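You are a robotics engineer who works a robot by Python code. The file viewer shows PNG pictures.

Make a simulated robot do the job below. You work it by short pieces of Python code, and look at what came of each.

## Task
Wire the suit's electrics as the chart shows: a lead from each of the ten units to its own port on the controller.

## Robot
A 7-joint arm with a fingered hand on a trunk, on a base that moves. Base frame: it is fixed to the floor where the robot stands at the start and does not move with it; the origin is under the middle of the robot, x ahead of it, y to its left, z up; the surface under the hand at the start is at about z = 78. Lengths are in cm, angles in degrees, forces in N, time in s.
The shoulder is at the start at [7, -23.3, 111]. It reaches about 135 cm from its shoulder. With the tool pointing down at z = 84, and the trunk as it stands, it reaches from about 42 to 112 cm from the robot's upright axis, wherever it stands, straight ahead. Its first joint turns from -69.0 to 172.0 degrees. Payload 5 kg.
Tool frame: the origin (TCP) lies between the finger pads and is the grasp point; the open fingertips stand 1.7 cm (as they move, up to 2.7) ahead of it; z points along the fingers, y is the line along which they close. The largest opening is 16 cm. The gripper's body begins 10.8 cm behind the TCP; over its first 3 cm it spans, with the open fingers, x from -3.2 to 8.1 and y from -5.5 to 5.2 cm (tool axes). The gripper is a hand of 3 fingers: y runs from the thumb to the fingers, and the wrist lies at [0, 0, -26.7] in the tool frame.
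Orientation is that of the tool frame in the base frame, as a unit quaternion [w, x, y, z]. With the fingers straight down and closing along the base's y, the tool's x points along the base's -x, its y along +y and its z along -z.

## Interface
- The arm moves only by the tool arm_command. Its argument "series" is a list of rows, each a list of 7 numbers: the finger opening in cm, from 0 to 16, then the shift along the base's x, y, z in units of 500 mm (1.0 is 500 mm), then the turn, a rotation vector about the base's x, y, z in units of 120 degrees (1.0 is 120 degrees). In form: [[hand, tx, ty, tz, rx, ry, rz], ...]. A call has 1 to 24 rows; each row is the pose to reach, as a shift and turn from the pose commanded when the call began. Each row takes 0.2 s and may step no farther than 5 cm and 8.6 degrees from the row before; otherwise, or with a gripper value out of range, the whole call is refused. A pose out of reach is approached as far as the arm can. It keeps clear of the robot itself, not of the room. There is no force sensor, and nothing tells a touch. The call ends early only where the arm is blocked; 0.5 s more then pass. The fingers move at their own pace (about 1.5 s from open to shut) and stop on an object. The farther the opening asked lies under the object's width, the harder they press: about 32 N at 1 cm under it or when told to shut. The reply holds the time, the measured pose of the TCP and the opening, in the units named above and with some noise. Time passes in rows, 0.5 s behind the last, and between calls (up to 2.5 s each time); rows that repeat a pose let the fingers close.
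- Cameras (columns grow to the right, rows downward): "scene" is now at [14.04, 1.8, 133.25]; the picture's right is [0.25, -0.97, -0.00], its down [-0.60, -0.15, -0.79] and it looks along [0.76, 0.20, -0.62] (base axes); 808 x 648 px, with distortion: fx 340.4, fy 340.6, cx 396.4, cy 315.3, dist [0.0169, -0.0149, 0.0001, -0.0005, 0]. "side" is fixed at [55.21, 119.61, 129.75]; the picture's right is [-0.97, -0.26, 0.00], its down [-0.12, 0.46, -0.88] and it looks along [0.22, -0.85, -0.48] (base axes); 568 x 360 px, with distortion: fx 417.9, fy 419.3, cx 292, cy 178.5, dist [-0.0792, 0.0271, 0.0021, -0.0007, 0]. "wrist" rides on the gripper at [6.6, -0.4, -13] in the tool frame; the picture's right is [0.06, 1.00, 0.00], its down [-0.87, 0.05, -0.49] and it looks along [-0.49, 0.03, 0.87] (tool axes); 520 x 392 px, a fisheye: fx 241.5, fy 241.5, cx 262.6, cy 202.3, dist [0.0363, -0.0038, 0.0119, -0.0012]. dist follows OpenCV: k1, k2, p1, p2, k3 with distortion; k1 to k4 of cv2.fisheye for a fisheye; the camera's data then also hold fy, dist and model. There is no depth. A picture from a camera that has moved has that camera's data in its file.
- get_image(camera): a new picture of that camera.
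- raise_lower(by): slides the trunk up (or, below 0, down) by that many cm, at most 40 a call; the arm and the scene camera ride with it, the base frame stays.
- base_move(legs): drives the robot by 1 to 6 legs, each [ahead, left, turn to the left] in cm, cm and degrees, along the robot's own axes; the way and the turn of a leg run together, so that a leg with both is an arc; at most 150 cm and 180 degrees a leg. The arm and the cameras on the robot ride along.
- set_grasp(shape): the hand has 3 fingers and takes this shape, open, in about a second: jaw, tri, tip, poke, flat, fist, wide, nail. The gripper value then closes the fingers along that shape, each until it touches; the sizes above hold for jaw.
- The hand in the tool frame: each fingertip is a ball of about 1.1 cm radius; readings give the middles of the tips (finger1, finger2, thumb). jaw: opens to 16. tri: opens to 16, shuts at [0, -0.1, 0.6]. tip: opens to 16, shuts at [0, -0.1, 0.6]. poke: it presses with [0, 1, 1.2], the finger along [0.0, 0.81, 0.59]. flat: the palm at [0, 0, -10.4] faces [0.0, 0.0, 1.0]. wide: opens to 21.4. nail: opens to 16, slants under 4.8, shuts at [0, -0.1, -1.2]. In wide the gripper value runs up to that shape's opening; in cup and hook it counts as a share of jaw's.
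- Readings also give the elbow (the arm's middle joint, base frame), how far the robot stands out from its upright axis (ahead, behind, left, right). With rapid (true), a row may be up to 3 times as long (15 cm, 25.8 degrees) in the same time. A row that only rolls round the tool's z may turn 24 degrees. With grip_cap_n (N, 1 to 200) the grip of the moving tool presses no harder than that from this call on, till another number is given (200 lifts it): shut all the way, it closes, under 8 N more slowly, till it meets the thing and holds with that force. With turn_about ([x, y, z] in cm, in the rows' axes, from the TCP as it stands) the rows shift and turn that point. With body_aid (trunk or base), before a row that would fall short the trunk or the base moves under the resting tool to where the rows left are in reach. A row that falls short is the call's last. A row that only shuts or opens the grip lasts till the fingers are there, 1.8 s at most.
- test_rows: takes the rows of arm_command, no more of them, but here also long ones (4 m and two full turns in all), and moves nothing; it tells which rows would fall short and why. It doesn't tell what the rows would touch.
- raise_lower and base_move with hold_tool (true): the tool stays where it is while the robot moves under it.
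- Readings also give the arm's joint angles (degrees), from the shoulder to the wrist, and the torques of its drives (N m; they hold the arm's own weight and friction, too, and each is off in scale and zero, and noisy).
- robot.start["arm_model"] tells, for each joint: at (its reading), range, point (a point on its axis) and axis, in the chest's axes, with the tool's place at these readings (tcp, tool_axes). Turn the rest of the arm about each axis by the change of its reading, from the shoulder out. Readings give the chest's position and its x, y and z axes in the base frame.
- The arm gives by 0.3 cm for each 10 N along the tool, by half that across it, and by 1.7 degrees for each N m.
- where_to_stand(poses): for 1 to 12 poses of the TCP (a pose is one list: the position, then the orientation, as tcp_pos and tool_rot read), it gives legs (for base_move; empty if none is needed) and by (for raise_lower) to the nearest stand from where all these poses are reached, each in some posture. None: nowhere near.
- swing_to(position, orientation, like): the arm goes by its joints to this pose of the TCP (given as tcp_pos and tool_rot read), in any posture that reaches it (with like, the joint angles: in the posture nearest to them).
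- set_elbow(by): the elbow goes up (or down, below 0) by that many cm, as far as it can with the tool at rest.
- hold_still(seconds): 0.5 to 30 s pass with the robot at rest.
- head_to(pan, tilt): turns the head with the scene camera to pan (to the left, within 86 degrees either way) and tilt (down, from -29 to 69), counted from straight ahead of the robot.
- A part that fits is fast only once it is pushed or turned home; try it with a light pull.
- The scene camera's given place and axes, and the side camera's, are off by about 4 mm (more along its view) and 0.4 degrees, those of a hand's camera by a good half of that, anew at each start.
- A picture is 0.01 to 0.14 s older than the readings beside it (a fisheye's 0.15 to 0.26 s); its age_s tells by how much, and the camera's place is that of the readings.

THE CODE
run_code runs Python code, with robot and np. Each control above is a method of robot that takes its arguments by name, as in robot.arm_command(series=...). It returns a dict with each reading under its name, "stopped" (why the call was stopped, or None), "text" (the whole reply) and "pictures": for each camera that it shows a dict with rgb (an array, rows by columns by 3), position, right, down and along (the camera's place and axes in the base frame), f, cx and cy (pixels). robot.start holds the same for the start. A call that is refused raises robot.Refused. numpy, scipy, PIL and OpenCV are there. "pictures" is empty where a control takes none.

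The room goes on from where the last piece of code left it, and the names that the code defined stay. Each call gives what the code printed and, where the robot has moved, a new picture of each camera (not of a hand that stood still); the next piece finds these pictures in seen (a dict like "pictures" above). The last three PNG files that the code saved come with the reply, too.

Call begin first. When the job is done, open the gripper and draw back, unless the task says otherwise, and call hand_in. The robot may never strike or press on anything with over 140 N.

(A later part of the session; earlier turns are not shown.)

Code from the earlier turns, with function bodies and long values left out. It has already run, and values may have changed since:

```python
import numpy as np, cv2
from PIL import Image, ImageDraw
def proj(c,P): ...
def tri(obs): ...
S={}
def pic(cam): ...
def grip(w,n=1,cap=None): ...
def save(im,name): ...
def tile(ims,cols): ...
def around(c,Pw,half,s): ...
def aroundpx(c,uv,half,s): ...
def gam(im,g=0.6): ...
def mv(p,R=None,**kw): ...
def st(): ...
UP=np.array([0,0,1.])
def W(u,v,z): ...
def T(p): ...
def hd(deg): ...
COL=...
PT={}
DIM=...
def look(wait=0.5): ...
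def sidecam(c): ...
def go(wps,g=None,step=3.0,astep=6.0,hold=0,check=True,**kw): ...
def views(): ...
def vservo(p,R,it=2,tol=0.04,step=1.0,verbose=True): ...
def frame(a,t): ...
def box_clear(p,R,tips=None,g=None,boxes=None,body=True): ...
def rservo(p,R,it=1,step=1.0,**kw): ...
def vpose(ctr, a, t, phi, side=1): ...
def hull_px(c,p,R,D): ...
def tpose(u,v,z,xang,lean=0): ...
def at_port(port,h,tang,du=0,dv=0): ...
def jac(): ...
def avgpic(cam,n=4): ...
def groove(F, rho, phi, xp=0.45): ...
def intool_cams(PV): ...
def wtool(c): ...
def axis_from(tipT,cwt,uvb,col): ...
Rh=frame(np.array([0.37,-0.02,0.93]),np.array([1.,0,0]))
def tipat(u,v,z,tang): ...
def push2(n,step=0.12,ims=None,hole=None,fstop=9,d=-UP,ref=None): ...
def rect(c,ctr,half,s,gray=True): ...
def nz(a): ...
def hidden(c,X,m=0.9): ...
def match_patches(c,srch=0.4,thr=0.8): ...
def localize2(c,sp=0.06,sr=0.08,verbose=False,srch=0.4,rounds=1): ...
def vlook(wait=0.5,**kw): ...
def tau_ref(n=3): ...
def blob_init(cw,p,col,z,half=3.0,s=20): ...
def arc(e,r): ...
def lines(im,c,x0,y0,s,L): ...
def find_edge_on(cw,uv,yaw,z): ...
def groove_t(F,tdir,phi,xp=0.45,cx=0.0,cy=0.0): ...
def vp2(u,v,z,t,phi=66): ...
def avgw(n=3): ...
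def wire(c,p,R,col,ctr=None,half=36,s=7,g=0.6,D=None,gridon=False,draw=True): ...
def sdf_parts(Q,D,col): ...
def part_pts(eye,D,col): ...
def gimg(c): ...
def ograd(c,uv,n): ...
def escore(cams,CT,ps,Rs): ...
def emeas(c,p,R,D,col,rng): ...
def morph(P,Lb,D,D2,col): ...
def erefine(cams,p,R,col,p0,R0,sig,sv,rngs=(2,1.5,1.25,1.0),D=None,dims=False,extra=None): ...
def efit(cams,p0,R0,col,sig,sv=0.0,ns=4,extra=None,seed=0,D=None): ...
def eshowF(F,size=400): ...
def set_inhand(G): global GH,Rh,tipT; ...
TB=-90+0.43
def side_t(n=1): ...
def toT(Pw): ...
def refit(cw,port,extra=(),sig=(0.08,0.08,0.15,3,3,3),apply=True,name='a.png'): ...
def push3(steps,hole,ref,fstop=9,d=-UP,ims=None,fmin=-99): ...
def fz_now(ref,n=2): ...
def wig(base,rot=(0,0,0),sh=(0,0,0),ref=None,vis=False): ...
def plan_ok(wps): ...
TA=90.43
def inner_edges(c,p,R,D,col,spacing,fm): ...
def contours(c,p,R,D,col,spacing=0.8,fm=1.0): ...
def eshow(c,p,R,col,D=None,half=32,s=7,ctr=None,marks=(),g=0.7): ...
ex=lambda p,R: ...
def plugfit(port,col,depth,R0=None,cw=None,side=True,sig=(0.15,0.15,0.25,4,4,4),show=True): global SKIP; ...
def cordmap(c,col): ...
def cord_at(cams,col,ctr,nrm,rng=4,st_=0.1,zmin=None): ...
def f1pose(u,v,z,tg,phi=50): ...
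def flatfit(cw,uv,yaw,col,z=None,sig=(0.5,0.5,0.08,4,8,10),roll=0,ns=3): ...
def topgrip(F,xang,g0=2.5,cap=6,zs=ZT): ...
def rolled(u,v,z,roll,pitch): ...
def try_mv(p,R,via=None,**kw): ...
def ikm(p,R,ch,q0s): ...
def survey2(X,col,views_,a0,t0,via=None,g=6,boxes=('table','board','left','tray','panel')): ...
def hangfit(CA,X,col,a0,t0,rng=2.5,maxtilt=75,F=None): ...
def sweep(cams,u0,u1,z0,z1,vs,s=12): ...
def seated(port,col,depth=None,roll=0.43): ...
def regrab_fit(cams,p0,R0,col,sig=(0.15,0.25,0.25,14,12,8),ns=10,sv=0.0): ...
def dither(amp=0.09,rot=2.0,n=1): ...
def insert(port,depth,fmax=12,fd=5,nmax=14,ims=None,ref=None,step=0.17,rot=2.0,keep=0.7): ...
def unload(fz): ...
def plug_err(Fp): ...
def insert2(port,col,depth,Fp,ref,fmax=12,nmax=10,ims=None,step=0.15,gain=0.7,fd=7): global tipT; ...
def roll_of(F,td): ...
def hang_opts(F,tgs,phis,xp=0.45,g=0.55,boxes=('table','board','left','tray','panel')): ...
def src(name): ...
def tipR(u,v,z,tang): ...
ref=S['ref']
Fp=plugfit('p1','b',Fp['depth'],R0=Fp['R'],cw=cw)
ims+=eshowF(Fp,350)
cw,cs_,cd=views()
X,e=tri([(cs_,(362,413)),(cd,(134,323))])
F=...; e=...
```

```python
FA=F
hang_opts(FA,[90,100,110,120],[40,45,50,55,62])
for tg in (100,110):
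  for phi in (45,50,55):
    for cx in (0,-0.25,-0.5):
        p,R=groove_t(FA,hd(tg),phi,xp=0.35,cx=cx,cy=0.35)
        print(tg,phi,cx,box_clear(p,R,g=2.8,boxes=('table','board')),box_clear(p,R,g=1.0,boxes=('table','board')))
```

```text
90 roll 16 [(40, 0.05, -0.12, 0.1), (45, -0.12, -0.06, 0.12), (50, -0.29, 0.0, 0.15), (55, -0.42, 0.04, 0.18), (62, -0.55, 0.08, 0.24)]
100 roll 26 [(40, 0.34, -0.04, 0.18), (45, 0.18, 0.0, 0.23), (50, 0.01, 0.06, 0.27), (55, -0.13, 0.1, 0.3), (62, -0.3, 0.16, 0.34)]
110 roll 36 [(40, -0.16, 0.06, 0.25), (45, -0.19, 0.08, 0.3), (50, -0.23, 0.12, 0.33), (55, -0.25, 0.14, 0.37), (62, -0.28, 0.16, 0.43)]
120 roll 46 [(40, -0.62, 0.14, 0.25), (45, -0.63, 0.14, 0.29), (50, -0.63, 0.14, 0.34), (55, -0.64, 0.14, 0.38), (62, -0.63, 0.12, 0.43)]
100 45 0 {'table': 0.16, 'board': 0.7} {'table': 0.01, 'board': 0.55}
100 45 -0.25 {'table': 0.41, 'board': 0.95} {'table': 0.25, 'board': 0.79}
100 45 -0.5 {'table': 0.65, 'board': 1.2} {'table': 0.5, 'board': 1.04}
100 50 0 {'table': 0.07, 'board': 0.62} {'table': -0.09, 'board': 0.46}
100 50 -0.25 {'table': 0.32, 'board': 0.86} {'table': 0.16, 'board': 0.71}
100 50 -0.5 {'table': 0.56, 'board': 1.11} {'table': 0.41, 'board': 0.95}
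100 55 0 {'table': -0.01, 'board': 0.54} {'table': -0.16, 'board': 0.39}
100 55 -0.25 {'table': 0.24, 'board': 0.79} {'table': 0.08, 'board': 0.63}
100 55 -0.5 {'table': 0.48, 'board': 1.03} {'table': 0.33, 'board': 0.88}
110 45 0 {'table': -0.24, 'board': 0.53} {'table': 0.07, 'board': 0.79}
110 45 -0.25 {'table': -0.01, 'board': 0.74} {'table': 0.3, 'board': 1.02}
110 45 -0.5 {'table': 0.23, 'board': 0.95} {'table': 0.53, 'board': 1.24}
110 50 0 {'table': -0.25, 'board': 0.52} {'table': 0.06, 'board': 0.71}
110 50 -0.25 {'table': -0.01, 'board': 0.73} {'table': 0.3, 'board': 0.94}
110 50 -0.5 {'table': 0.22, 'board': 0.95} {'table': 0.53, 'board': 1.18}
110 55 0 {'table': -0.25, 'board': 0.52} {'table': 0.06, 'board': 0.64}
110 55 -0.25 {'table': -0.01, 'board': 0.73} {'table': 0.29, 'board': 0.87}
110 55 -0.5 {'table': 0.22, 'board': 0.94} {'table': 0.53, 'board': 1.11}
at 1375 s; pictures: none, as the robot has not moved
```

```python
def hang_approach(F,tg,phi,cx,cy,xp=0.35,g=2.9,vertical=True):
    pG,RG=groove_t(F,hd(tg),phi,xp=xp,cx=cx,cy=cy)
    go([(pG+hd(tg)*6+UP*1.5,RG)],g=g+0.4)
    cw=rservo(pG+hd(tg)*2.6+UP*0.3,RG,g=g)
    F2=efit([cw]+F['cams'],F['p'],F['R'],F['col'],(0.2,0.2,0.2,8,4,4),sv=[0.03]+[0.1]*len(F['cams']),ns=2)
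    print(' refit',T(F2['p']),T(F2['R'][:,0]),T(F2['R'][:,1]),F2['n'],'%.2f'%F2['rms'])
    if vertical: F2['R']=frame(-UP,F2['R'][:,2])
    pG,RG=groove_t(F2,hd(tg),phi,xp=xp,cx=cx,cy=cy)
    mv(pG+hd(tg)*1.0+S['off'],RG,step=0.8); cw=rservo(pG,RG,step=0.5)
    ct=wtool(cw); want=RG.T@(F2['p']-pG); p0=S['mR'].T@(F2['p']-S['mp']); R0=S['mR'].T@F2['R']
    G=regrab_fit([ct],p0,R0,F['col'],sig=(0.12,0.15,0.12,5,4,4),ns=3); print(' want',want)
    dy=G['p'][1]-want[1]
    if abs(dy)>0.06: mv(S['cp']+S['cR']@np.array([0,dy*0.8,0])); G['p'][1]-=dy*0.8
    return G,[eshow(ct,G['p'],G['R'],F['col'],half=45,s=3.3,ctr=(271,185))]
def hang_close(G,ims,ws=(2.0,1.5,1.0,0.5,0.0),cap2=None):
    for w in ws:
        grip(w,1,cap=5); cw=look(); print(w,S['tips'][:,1]); ims.append(gam(aroundpx(cw,(271,185),45,3.3),0.55))
    grip(0,3,cap=cap2); cw=look(); print(S['tips'][:,1]); ct=wtool(cw)
    G=regrab_fit([ct],G['p'],G['R'],G['col'],sig=(0.15,0.2,0.2,12,8,8),ns=6)
    ims.append(eshow(ct,G['p'],G['R'],G['col'],half=45,s=3.3,ctr=(271,185))); save(tile(ims,4),'a.png'); return G
G,ims=hang_approach(FA,102,53,-0.27,0.28,g=2.8)
G=hang_close(G,ims)
```

```text
refit [78.33 94.37 76.78] [ 0.   -0.02 -1.  ] [-0.96  0.28 -0.01] [218, 160, 186, 169] 0.25
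 in hand [-0.04  0.35  0.78] a [0.58 0.   0.82] w [ 0.41 -0.86 -0.29] [225] rms 0.26 [(np.float64(181.1), 0.0, 0.0), (np.float64(181.0), 0.0, 0.1), (np.float64(181.0), 0.0, 0.1)]
 want [-0.    0.28  0.99]
2.0 [ 2.02  2.05 -2.22]
1.5 [ 1.75  1.79 -1.87]
1.0 [ 1.45  1.58 -1.67]
0.5 [ 1.16  1.62 -1.58]
0.0 [ 1.16  1.62 -1.58]
[ 1.16  1.62 -1.58]
 in hand [0.03 0.24 0.96] a [0.55 0.09 0.83] w [ 0.45 -0.87 -0.2 ] [146] rms 0.23 [(np.float64(100.2), 0.0, 0.0), (np.float64(100.1), 0.0, 0.0), (np.float64(100.1), 0.0, 0.3), (np.float64(100.1), 0.0, 0.0), (np.float64(100.1), 0.0, 0.1)]
at 1393 s; pictures: scene, wrist, side, a.png
```

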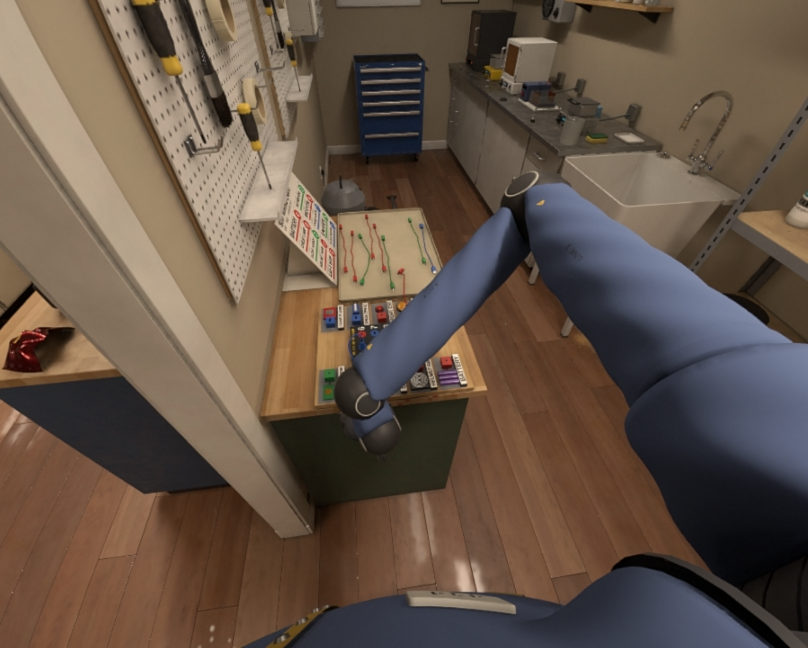

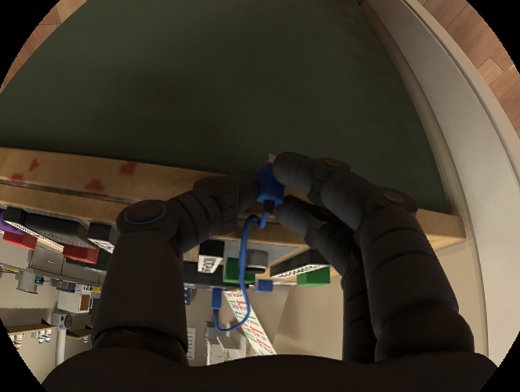

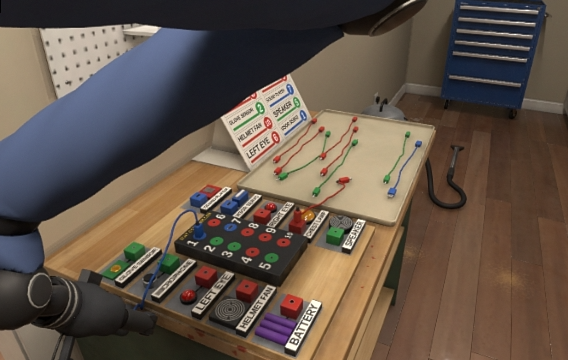

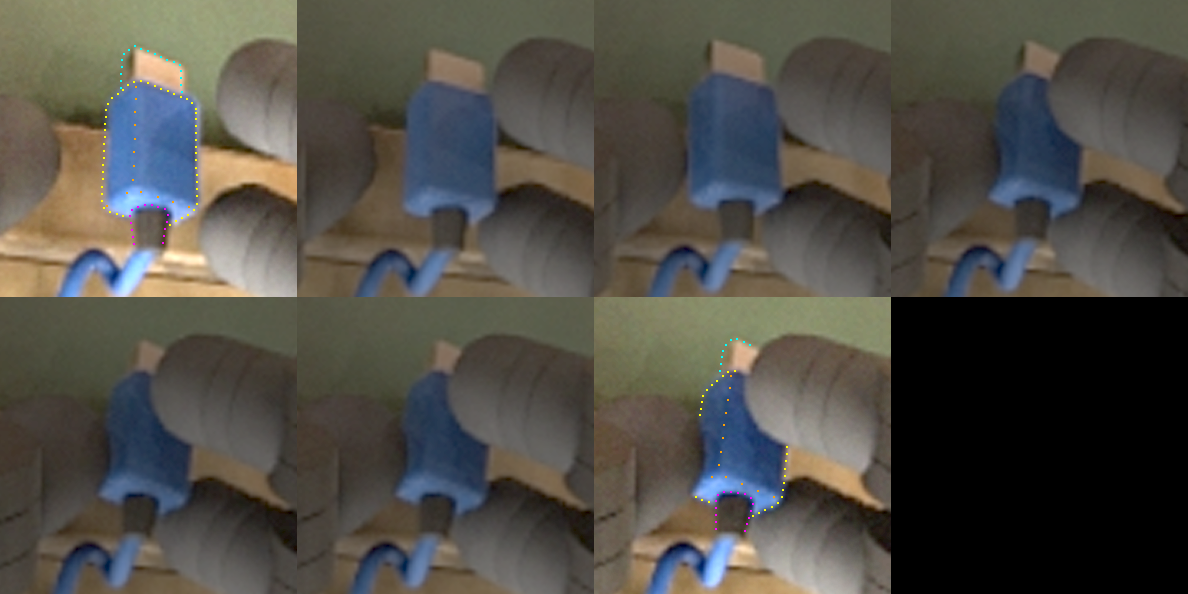

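```python
grip(0,3,cap=9)
p0=S['cp'].copy()
go([(p0+hd(90)*0.8+UP*2,None),(p0+hd(90)*1.0+UP*6,None),(p0+UP*11,None)],step=1.5)
cw=look(); print(S['tips'][:,1]); ct=wtool(cw)
G=regrab_fit([ct],G['p'],G['R'],'b',sig=(0.15,0.2,0.2,12,8,8),ns=5); set_inhand(G)
w_=T(S['cR']@Rh[:,2]); print('wide az',np.degrees(np.arctan2(w_[1],w_[0])))
go([tipat(83,90,90,185),tipat(88,82,91,215),tipat(89,72,90,245),at_port('sound',2.5,TB)],step=1.5,astep=4)
cw=vlook(); print(S['tips'][:,1],cw['nl']); st()
G=refit(cw,'sound',sig=(0.12,0.12,0.15,6,5,5))
```

```text
[ 0.81  1.63 -1.46]
 in hand [0.01 0.34 1.13] a [0.6  0.09 0.79] w [ 0.35 -0.92 -0.16] [111] rms 0.23 [(np.float64(81.7), 0.0, 0.0), (np.float64(78.3), 0.03, 7.0), (np.float64(77.8), 0.05, 6.3), (np.float64(77.7), 0.03, 7.2), (np.float64(75.4), 0.05, 7.0)]
 tipT [1.34 0.53 2.89] axis [0.6  0.09 0.79] t [ 0.35 -0.92 -0.16]
wide az 169.90467073361907
[ 0.81  1.63 -1.46] 27
t 1403.6 p [94.92 48.69 87.83] err [0.17 0.18 0.06] [-0.25  0.01 -0.24] q [  95.5   14.8 -128.1   71.3  -22.8   39.4  -37.8] g 0.81
 fit [-0.04  0.36  1.11] [0.52 0.1  0.84] [92, 22] rms 0.26 [0.03 0.01 0.06 1.64 1.22 0.57] [(np.float64(102.5), 0.0, 0.0), (np.float64(101.5), 0.0, 0.9)] dv [-0.02 -0.    0.  ]
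 tipT [1.13 0.59 2.99] axis [0.52 0.1  0.84] t [ 0.38 -0.92 -0.12]
at 1404 s; pictures: scene, wrist, side, a.png
```

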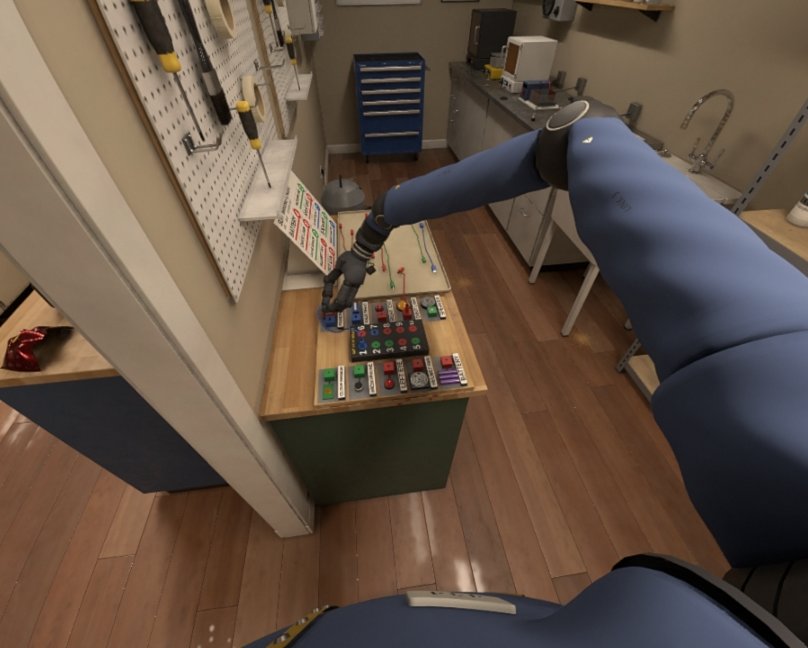

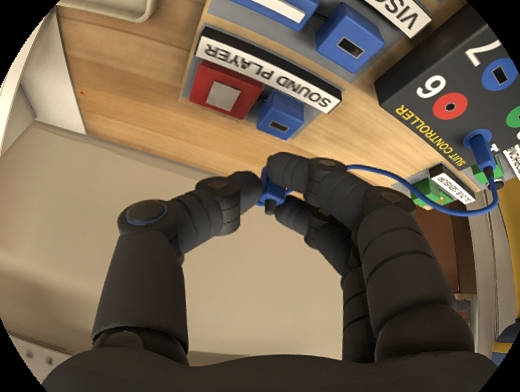

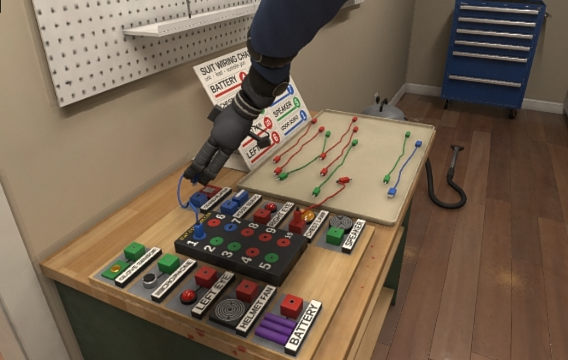

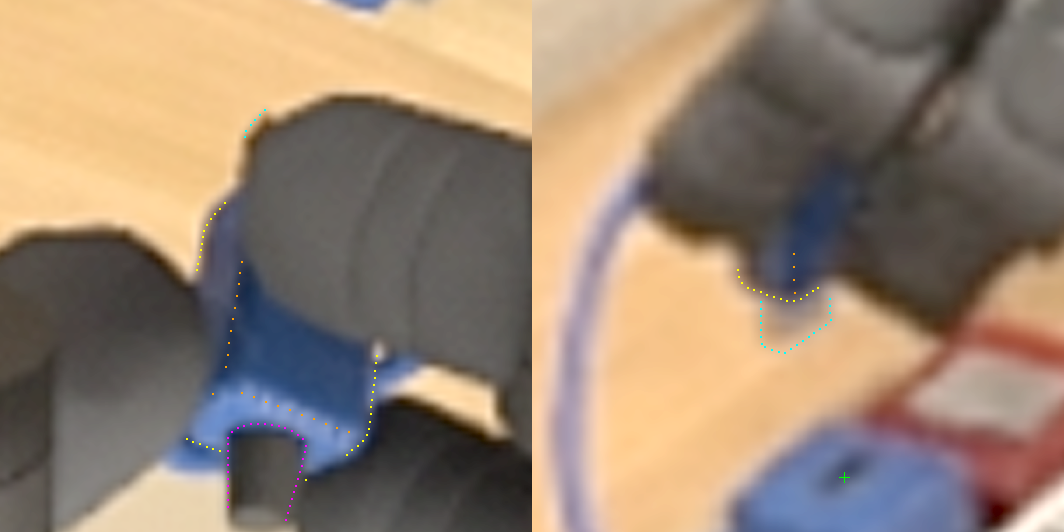

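```python
def slotshow(cw,port,half=16,s=12):
    h=W(*PT[port]); im=Image.fromarray(gam(around(cw,h,half,s),0.7)); d=ImageDraw.Draw(im); u0=proj(cw,h)[0]
    if COL[port]=='b': pts=[h+hd(TA)*a_*0.62+hd(TA+90)*b_*0.24 for a_,b_ in [(1,1),(1,-1),(-1,-1),(-1,1),(1,1)]]
    else: pts=[h+hd(a_)*0.3 for a_ in range(0,361,30)]
    q=(proj(cw,np.array(pts))-u0+half)*s-.5; d.line([tuple(x) for x in q],fill=(255,255,0)); return im
ims=[slotshow(cw,'sound')]
cw=vservo(*at_port('sound',1.4,TB),it=1); ims.append(slotshow(cw,'sound'))
G=refit(cw,'sound',sig=(0.08,0.08,0.1,3,3,3))
cw=vservo(*at_port('sound',0.6,TB),it=1); ims.append(slotshow(cw,'sound'))
G=refit(cw,'sound',sig=(0.08,0.08,0.1,3,3,3)); print(S['tips'][:,1]); save(tile(ims,3),'b.png')
```

```text
vservo [-0.05 -0.04  0.08] [-0.1   0.17  0.06] 27
  vservo [-0.03 -0.04  0.07] [-0.1   0.18  0.07] 27
 fit [-0.03  0.36  1.11] [0.54 0.11 0.84] [99, 20] rms 0.24 [0.03 0.01 0.05 1.32 1.04 0.51] [(np.float64(100.6), 0.0, 0.0), (np.float64(99.1), 0.01, 0.7)] dv [-0.01 -0.   -0.  ]
 tipT [1.17 0.6  2.96] axis [0.54 0.11 0.84] t [ 0.38 -0.92 -0.12]
  vservo [ 0.03 -0.02 -0.05] [ 0.17 -0.03  0.2 ] 26
  vservo [ 0.03 -0.01 -0.04] [ 0.17 -0.02  0.19] 26
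 fit [-0.04  0.36  1.1 ] [0.53 0.11 0.84] [106, 19] rms 0.24 [0.03 0.01 0.05 1.25 1.03 0.5 ] [(np.float64(90.0), 0.0, 0.0), (np.float64(90.0), 0.01, 0.2)] dv [-0.02 -0.01 -0.01]
 tipT [1.13 0.6  2.97] axis [0.53 0.11 0.84] t [ 0.38 -0.92 -0.12]
[ 0.81  1.63 -1.46]
at 1408 s; pictures: scene, wrist, side, a.png, b.png
```

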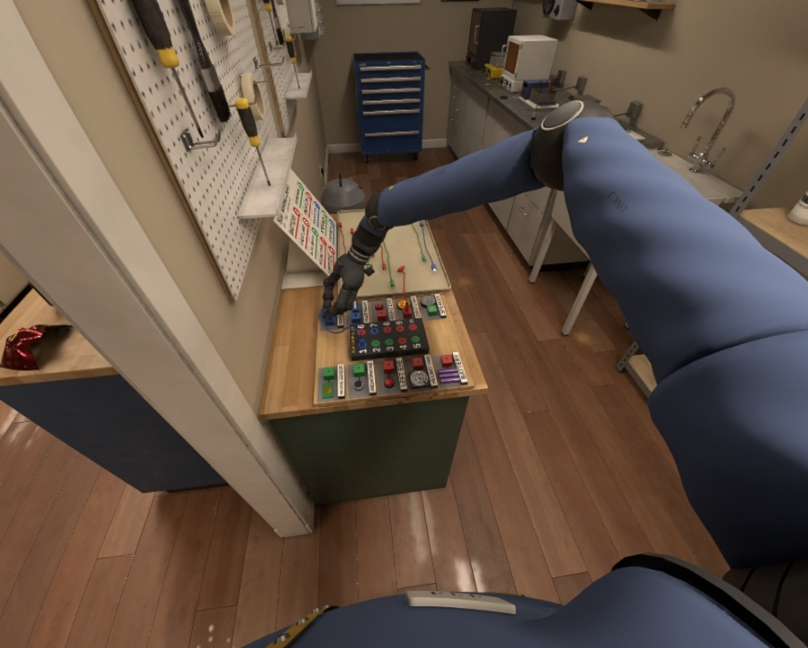

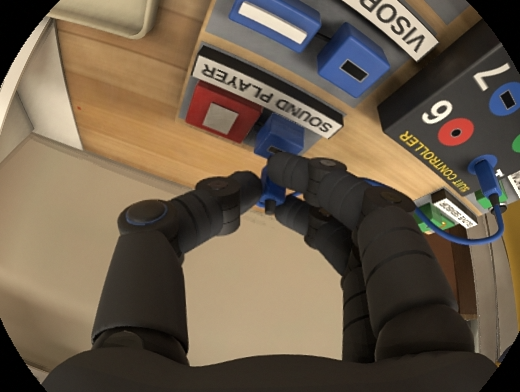

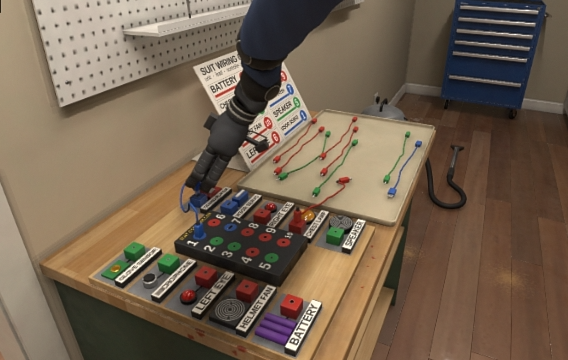

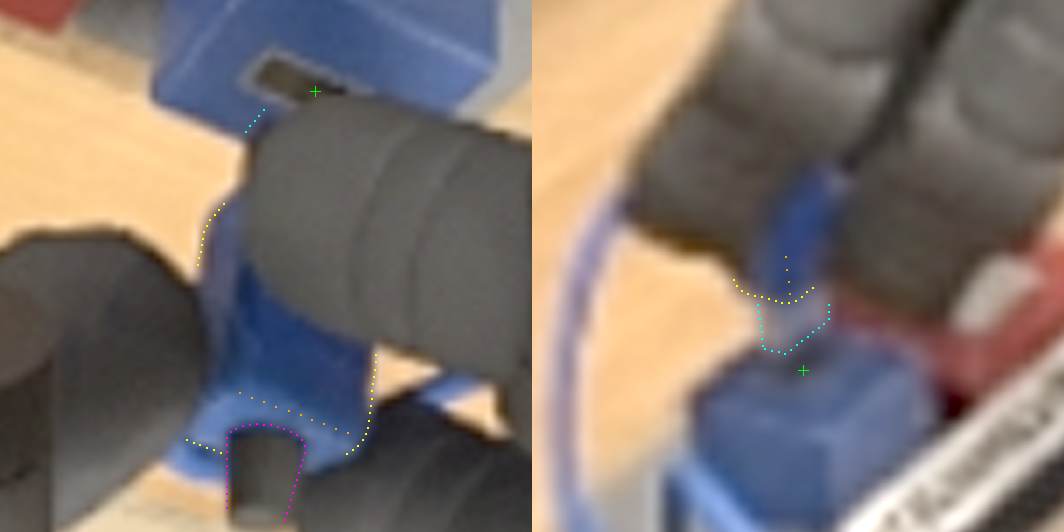

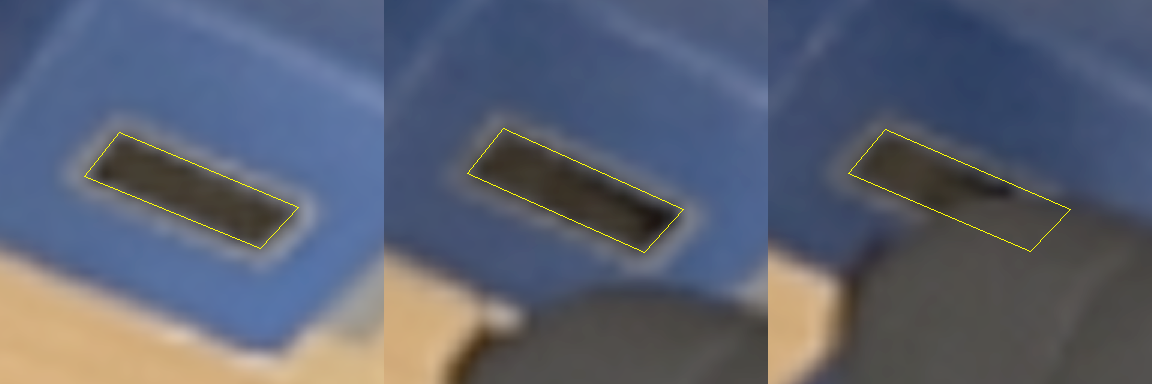

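```python
cw=vservo(*at_port('sound',0.2,TB),it=2)
ims=[]
log=insert('sound',0.4,fmax=7,fd=3.5,nmax=6,ims=None,step=0.15,rot=2.0)
ref=S['ref']
Fp=plugfit('sound','b',max(log[-1][0],0),R0=S['vR']@GH['R'],cw=S['cw']); ims+=eshowF(Fp,290)
if log[-1][0]>0.15:
    grip(0,2,cap=15)
    Fp,log=insert2('sound','b',0.93,Fp,ref,fmax=15,nmax=7,ims=ims,step=0.17)
save(tile(ims+eshowF(Fp,290)[1:],4),'a.png')
```

```text
vservo [-0.02  0.05 -0.02] [ 0.14  0.04 -0.12] 26
  vservo [-0.03  0.04 -0.01] [ 0.12  0.03 -0.13] 26
  vservo [-0.01 -0.02  0.08] [ 0.11  0.04 -0.13] 26
  d -0.00 F -0.6 [ 0.   -0.01] [ 0.9   1.69 -1.51]
  d 0.09 F 1.3 [-0.04 -0.02] [ 0.98  1.69 -1.37]
  d 0.19 F 2.9 [-0.01 -0.05] [ 0.9   1.51 -1.37]
  d 0.27 F 4.3 [-0.01 -0.01] [ 0.9   1.54 -1.37]
  d 0.46 F 4.7 [-0.04  0.04] [ 0.8   1.54 -1.37]
  depth 0.26 axis [ 0.03  0.01 -1.  ] n [-1.   -0.04 -0.04] [86, 6] sdz 0.05
  depth 0.27 axis [ 0.03 -0.   -1.  ] n [-1.   -0.05 -0.03] [73, 5] sdz 0.06
     F 6.5 tool z 2.70 [ 0.69  1.56 -1.26]
  depth 0.30 axis [ 0.02  0.02 -1.  ] n [-1.   -0.04 -0.02] [79, 6] sdz 0.05
     F 8.6 tool z 2.61 [ 0.65  1.55 -1.26]
  depth 0.27 axis [ 0.01  0.02 -1.  ] n [-1.   -0.05 -0.01] [76, 4] sdz 0.06
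     F 9.2 tool z 2.52 [ 0.47  1.55 -1.26]
  depth 0.21 axis [ 0.04  0.01 -1.  ] n [-1.   -0.06 -0.04] [76, 6] sdz 0.05
     F 9.9 tool z 2.43 [ 0.36  1.55 -1.26]
  depth 0.18 axis [ 0.04  0.02 -1.  ] n [-1.   -0.08 -0.04] [82, 9] sdz 0.04
     F 10.8 tool z 2.29 [ 0.33  1.55 -1.26]
  depth 0.32 axis [-0.04 -0.   -1.  ] n [-1.   -0.01  0.04] [93, 6] sdz 0.04
     F 12.9 tool z 2.18 [ 0.33  1.55 -1.26]
  depth 0.44 axis [ 0.03 -0.01 -1.  ] n [-1.    0.04 -0.03] [89, 4] sdz 0.04
     F 10.4 tool z 1.84 [ 0.33  1.55 -1.3 ]
at 1442 s; pictures: scene, wrist, side, a.png
```

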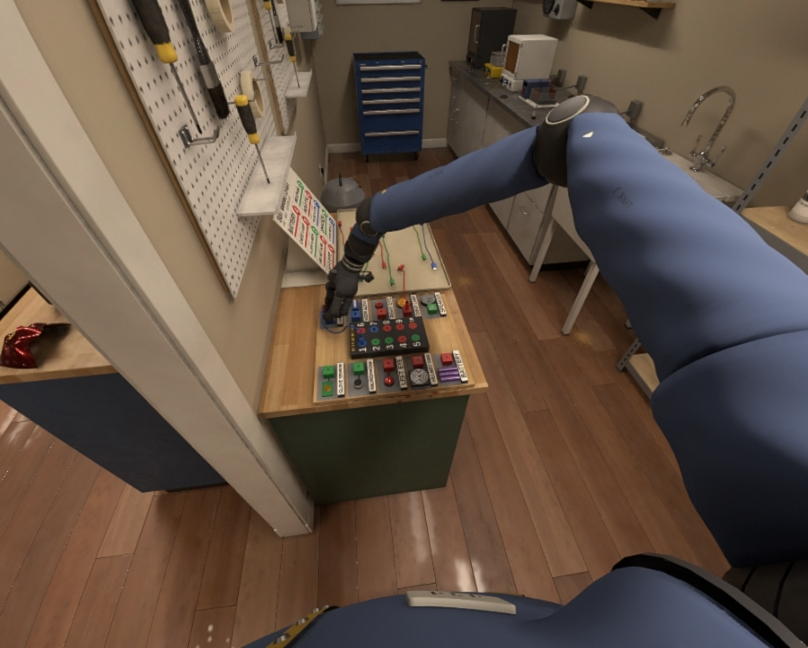

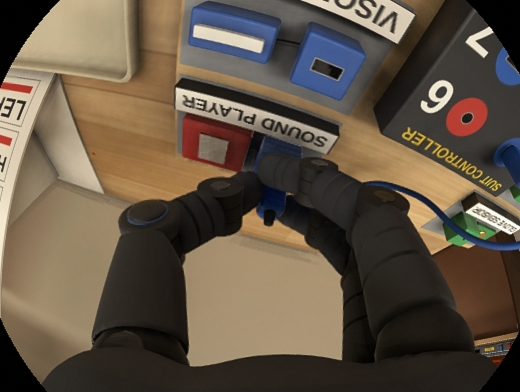

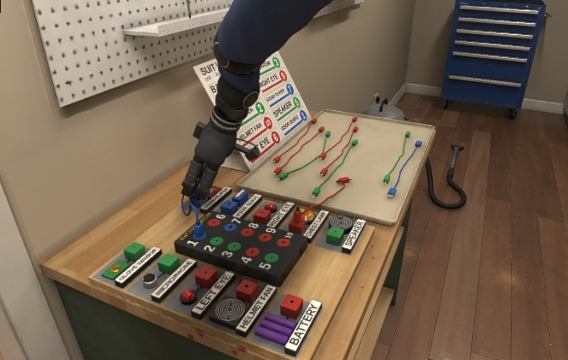

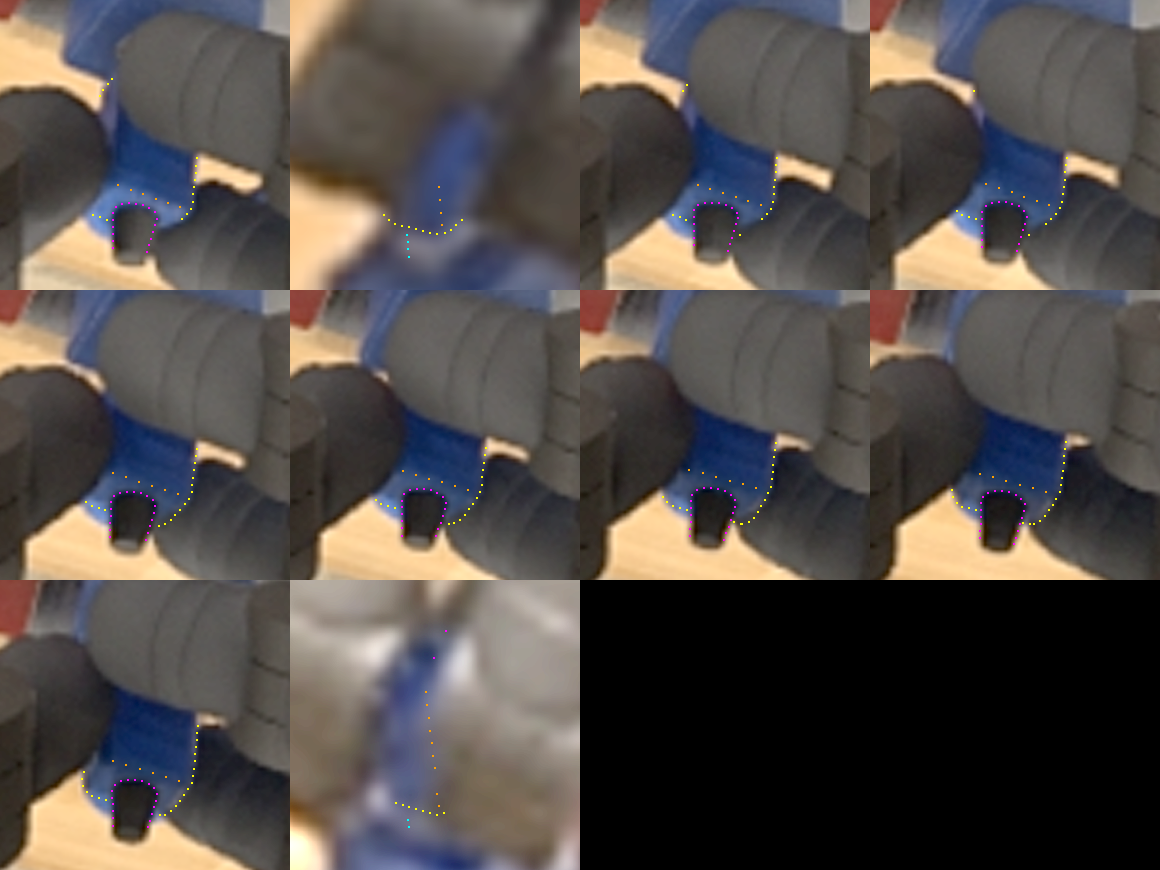

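```python
unload(9); grip(0.5,1,cap=5); grip(1.0); grip(1.6); grip(2.6,2)
mv(S['cp']+UP*0.9,step=0.5)
cw=vlook(); Fp=plugfit('sound','b',0.45,R0=Fp['R'],cw=cw)
ims=eshowF(Fp,350)
mv(S['cp']+UP*1.5+hd(195)*2.0,step=0.7,g=3.5)
cw=vlook(); Fp=plugfit('sound','b',Fp['depth'],R0=Fp['R'],cw=cw)
ims+=eshowF(Fp,350); save(tile(ims,4),'a.png'); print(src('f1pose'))
```

```text
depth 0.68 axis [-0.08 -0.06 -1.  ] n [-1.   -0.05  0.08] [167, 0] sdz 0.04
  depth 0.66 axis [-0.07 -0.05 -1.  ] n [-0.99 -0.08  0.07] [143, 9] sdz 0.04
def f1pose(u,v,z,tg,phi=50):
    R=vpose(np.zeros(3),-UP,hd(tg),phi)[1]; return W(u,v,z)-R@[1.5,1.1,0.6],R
at 1449 s; pictures: scene, wrist, side, a.png
```

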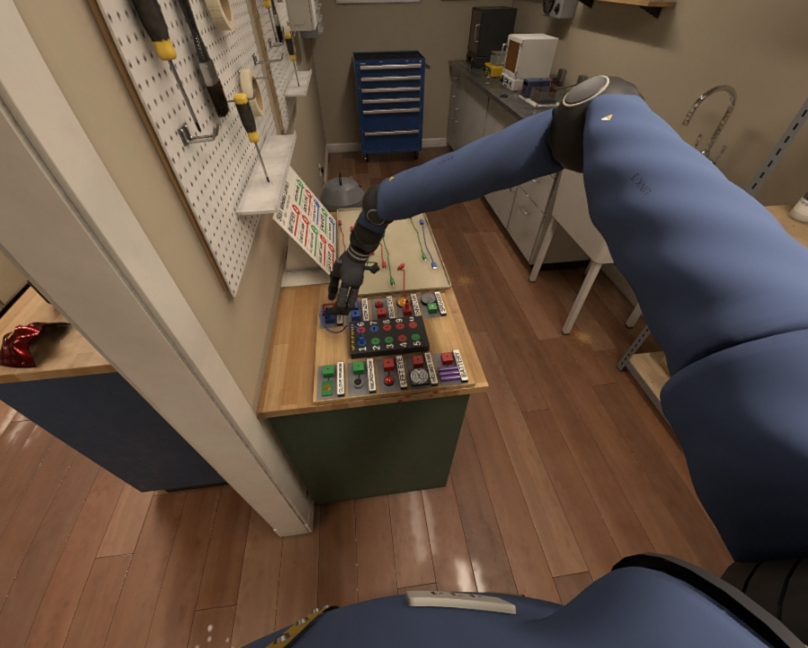

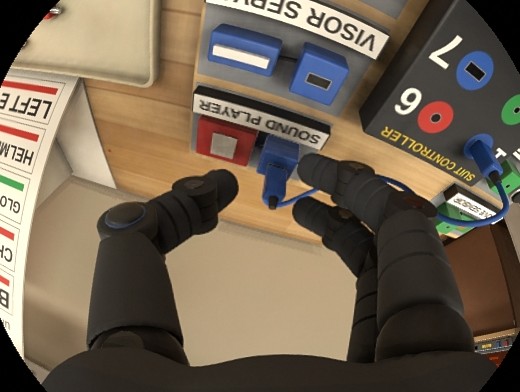

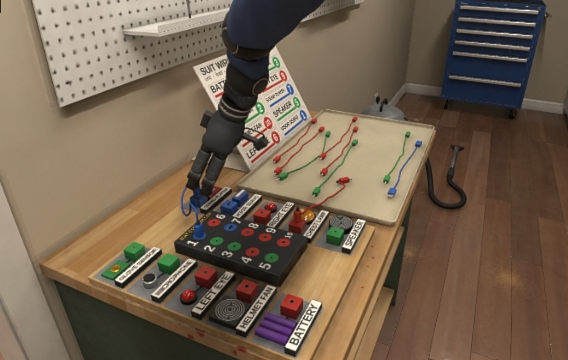

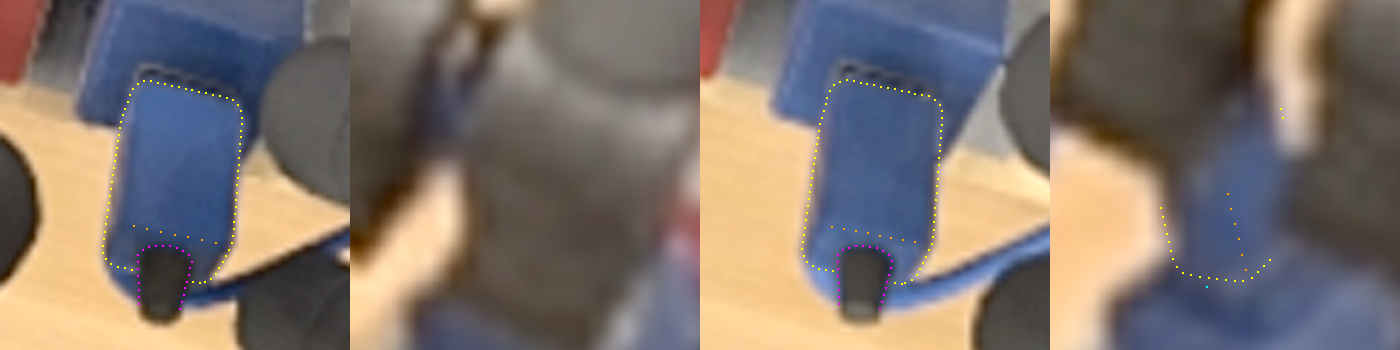

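```python
def fork_pose(top,xang,h):
    R=tpose(0,0,0,xang)[1]; tc=(S['tips'][0]+S['tips'][1])/2
    return np.array(top)+UP*h-R@tc,R
def fork_h(Fp,xang):
    D=DIM[Fp['col']]; x=hd(xang); e=abs(x@Fp['R'][:,1])*D['w']/2+abs(x@Fp['R'][:,2])*D['h']/2
    return np.sqrt(1.08**2-(1.5-e)**2)
def fork_over(Fp,xang,g=2.2,via=None):
    D=DIM[Fp['col']]; top=Fp['p']-Fp['R'][:,0]*D['L']/2; grip(g,2,cap=40); look(); h=fork_h(Fp,xang)
    go((via or [])+[(fork_pose(top,xang,h+2.0)[0]+S['off'],fork_pose(top,xang,0)[1])],step=1.5)
    vservo(*fork_pose(top,xang,h+1.0),it=1,verbose=False); cw=vservo(*fork_pose(top,xang,h+0.35),it=2); return top,h,cw
mv(S['cp']+UP*2)
top_,h_,cw=fork_over(Fp,180)
print(h_,S['tips'])
cd=sidecam(avgpic('side',2)[0])
save(tile([gam(around(cw,top_,40,6),0.6),gam(around(cd,top_,24,10),0.7)],2),'a.png')
```

```text
vservo [-0.05 -0.04 -0.06] [ 0.04 -0.09 -0.09] 31
  vservo [ 0.01 -0.01 -0.01] [ 0.02 -0.11 -0.1 ] 32
0.6854591230340906 [[ 1.48  2.21  0.68]
 [-1.52  2.18  0.68]
 [-0.03 -2.3   0.52]]
at 1457 s; pictures: scene, wrist, side, a.png
```

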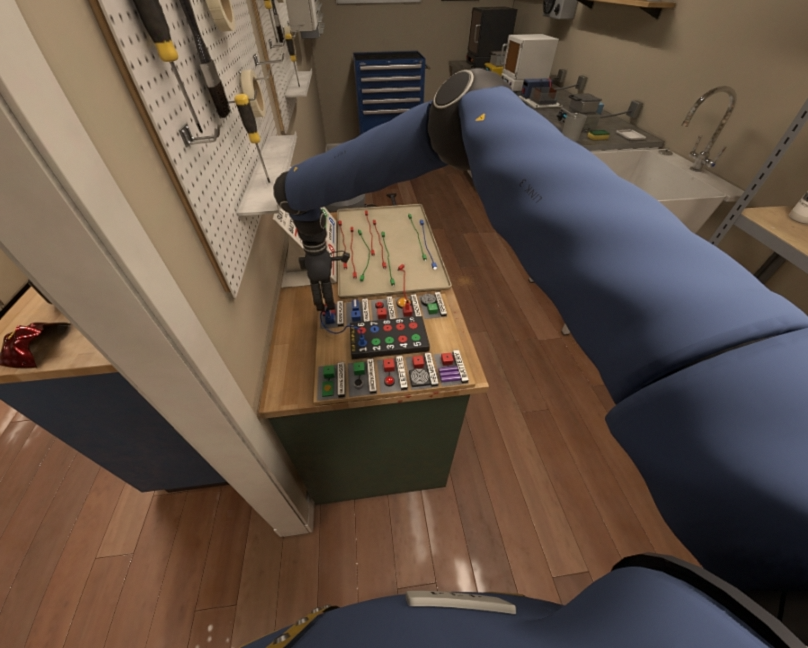

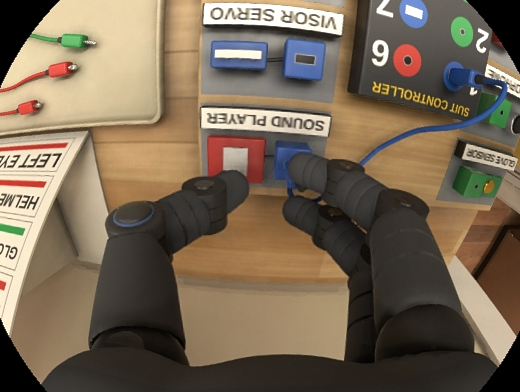

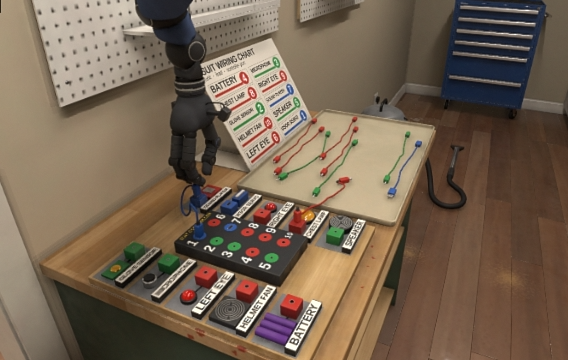

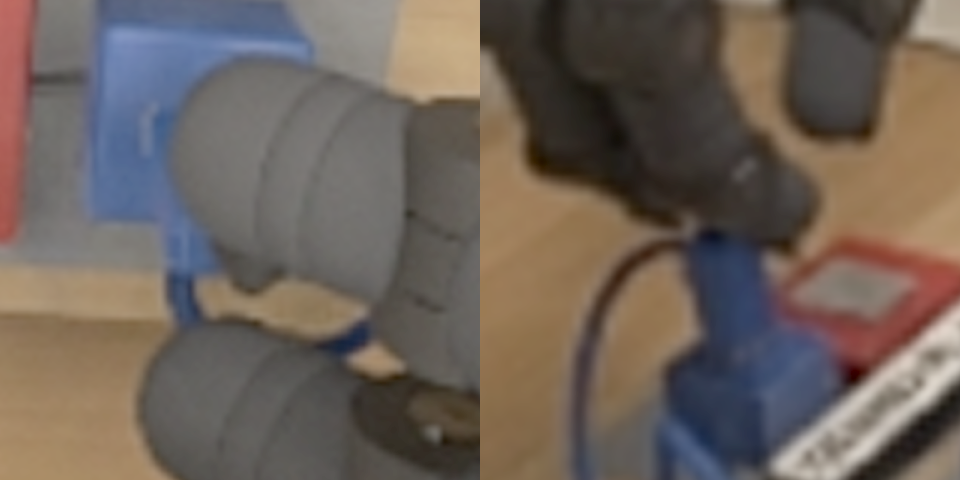

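```python
def fork_push(port,Fp,top,h,xang,fmax=17,step=0.14,nmax=14,dgoal=1.05,ims=None,ref=None):
    D=DIM[Fp['col']]; hole=W(*PT[port]); ref=tau_ref(2) if ref is None else ref; log=[]; tgt=np.array(top); fz=0
    for k in range(nmax):
        tc=S['vp']+S['vR']@((S['tips'][0]+S['tips'][1])/2)
        if fz>2: tgt=tgt+np.clip(hole-tgt,-0.07,0.07)
        lat=0.6*(tgt-tc)*[1,1,0]; J=jac()
        mv(S['cp']-UP*step+lat); taus=[S['r']['joint torques']]; cw=vlook(); taus.append(S['r']['joint torques']); fz=float(-(J[2]@(np.mean(taus,0)-ref))/(J[2]@J[2]))
        tc=S['vp']+S['vR']@((S['tips'][0]+S['tips'][1])/2); d=D['L']+D['tip']-(tc[2]-h-hole[2]); log.append((d,fz)); S['cw']=cw
        print('  d %.2f F %.1f'%(d,fz),T(tc-hole)[:2],S['tips'][:2,1],S['tips'][:2,2])
        if ims is not None: ims.append(gam(around(sidecam(pic('side')),hole+UP*1.5,18,6),0.7))
        if fz>fmax or d>dgoal+0.25: break
    return log
ims=[]; log=fork_push('sound',Fp,top_,h_,180,ims=ims)
save(tile(ims,5),'a.png')
```

```text
d 0.45 F 0.4 [0.18 0.15] [2.21 2.18] [0.68 0.68]
  d 0.58 F 0.9 [0.12 0.13] [2.21 2.18] [0.68 0.68]
  d 0.71 F 0.4 [0.18 0.21] [2.21 2.18] [0.68 0.68]
  d 0.97 F 0.9 [0.08 0.14] [2.21 2.11] [0.68 0.74]
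  d 0.99 F 1.5 [0.12 0.27] [2.21 2.22] [0.68 0.62]
  d 1.08 F 1.8 [0.15 0.18] [2.13 2.22] [0.67 0.62]
  d 1.24 F 1.8 [0.23 0.15] [2.17 2.18] [0.65 0.6 ]
  d 1.28 F 2.6 [0.22 0.17] [2.17 2.09] [0.65 0.6 ]
  d 1.50 F 3.3 [0.18 0.14] [2.16 2.09] [0.76 0.66]
at 1467 s; pictures: scene, wrist, side, a.png
```

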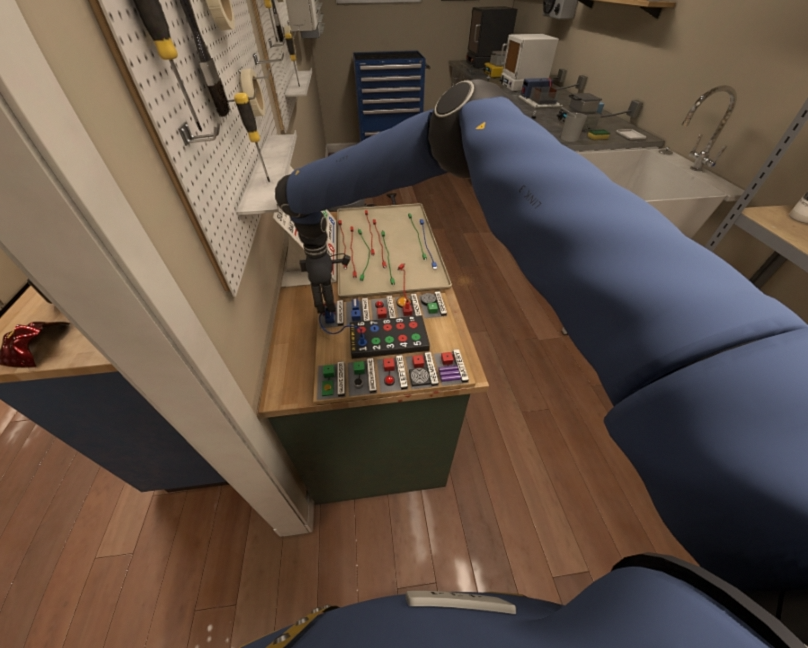

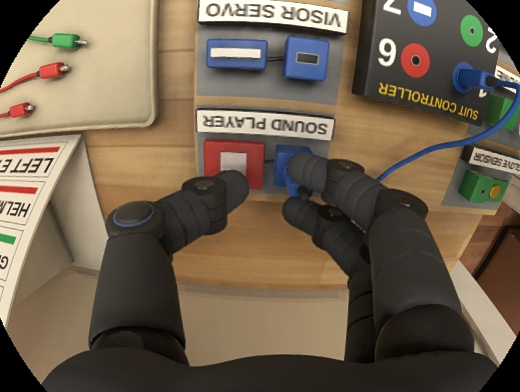

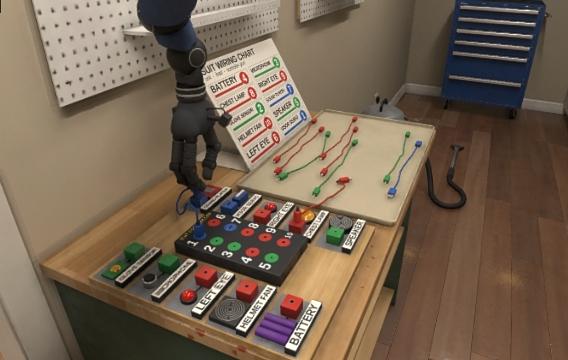

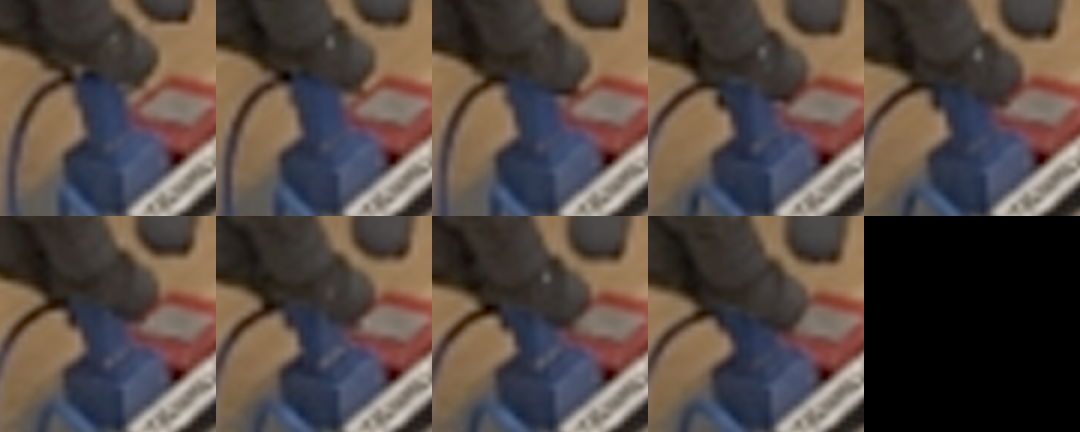

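```python
cwA=S['cw']
mv(S['cp']+UP*3.0,step=0.6)
p,R=vpose(Fp['p']+hd(190)*2.2+UP*1.5,-UP,hd(190),60)
go([(p+UP*1.5,R),(p,R)],g=5,step=1.5)
cw=vlook(); Fp=plugfit('sound','b',0.65,R0=Fp['R'],cw=cw,sig=(0.2,0.2,0.25,6,8,8))
save(tile([gam(around(cwA,top_,30,5.8),0.6)]+eshowF(Fp,350),3),'a.png')
```

```text
depth 0.73 axis [-0.1  -0.07 -0.99] n [-0.99 -0.08  0.11] [146, 6] sdz 0.03
at 1471 s; pictures: scene, wrist, side, a.png
```

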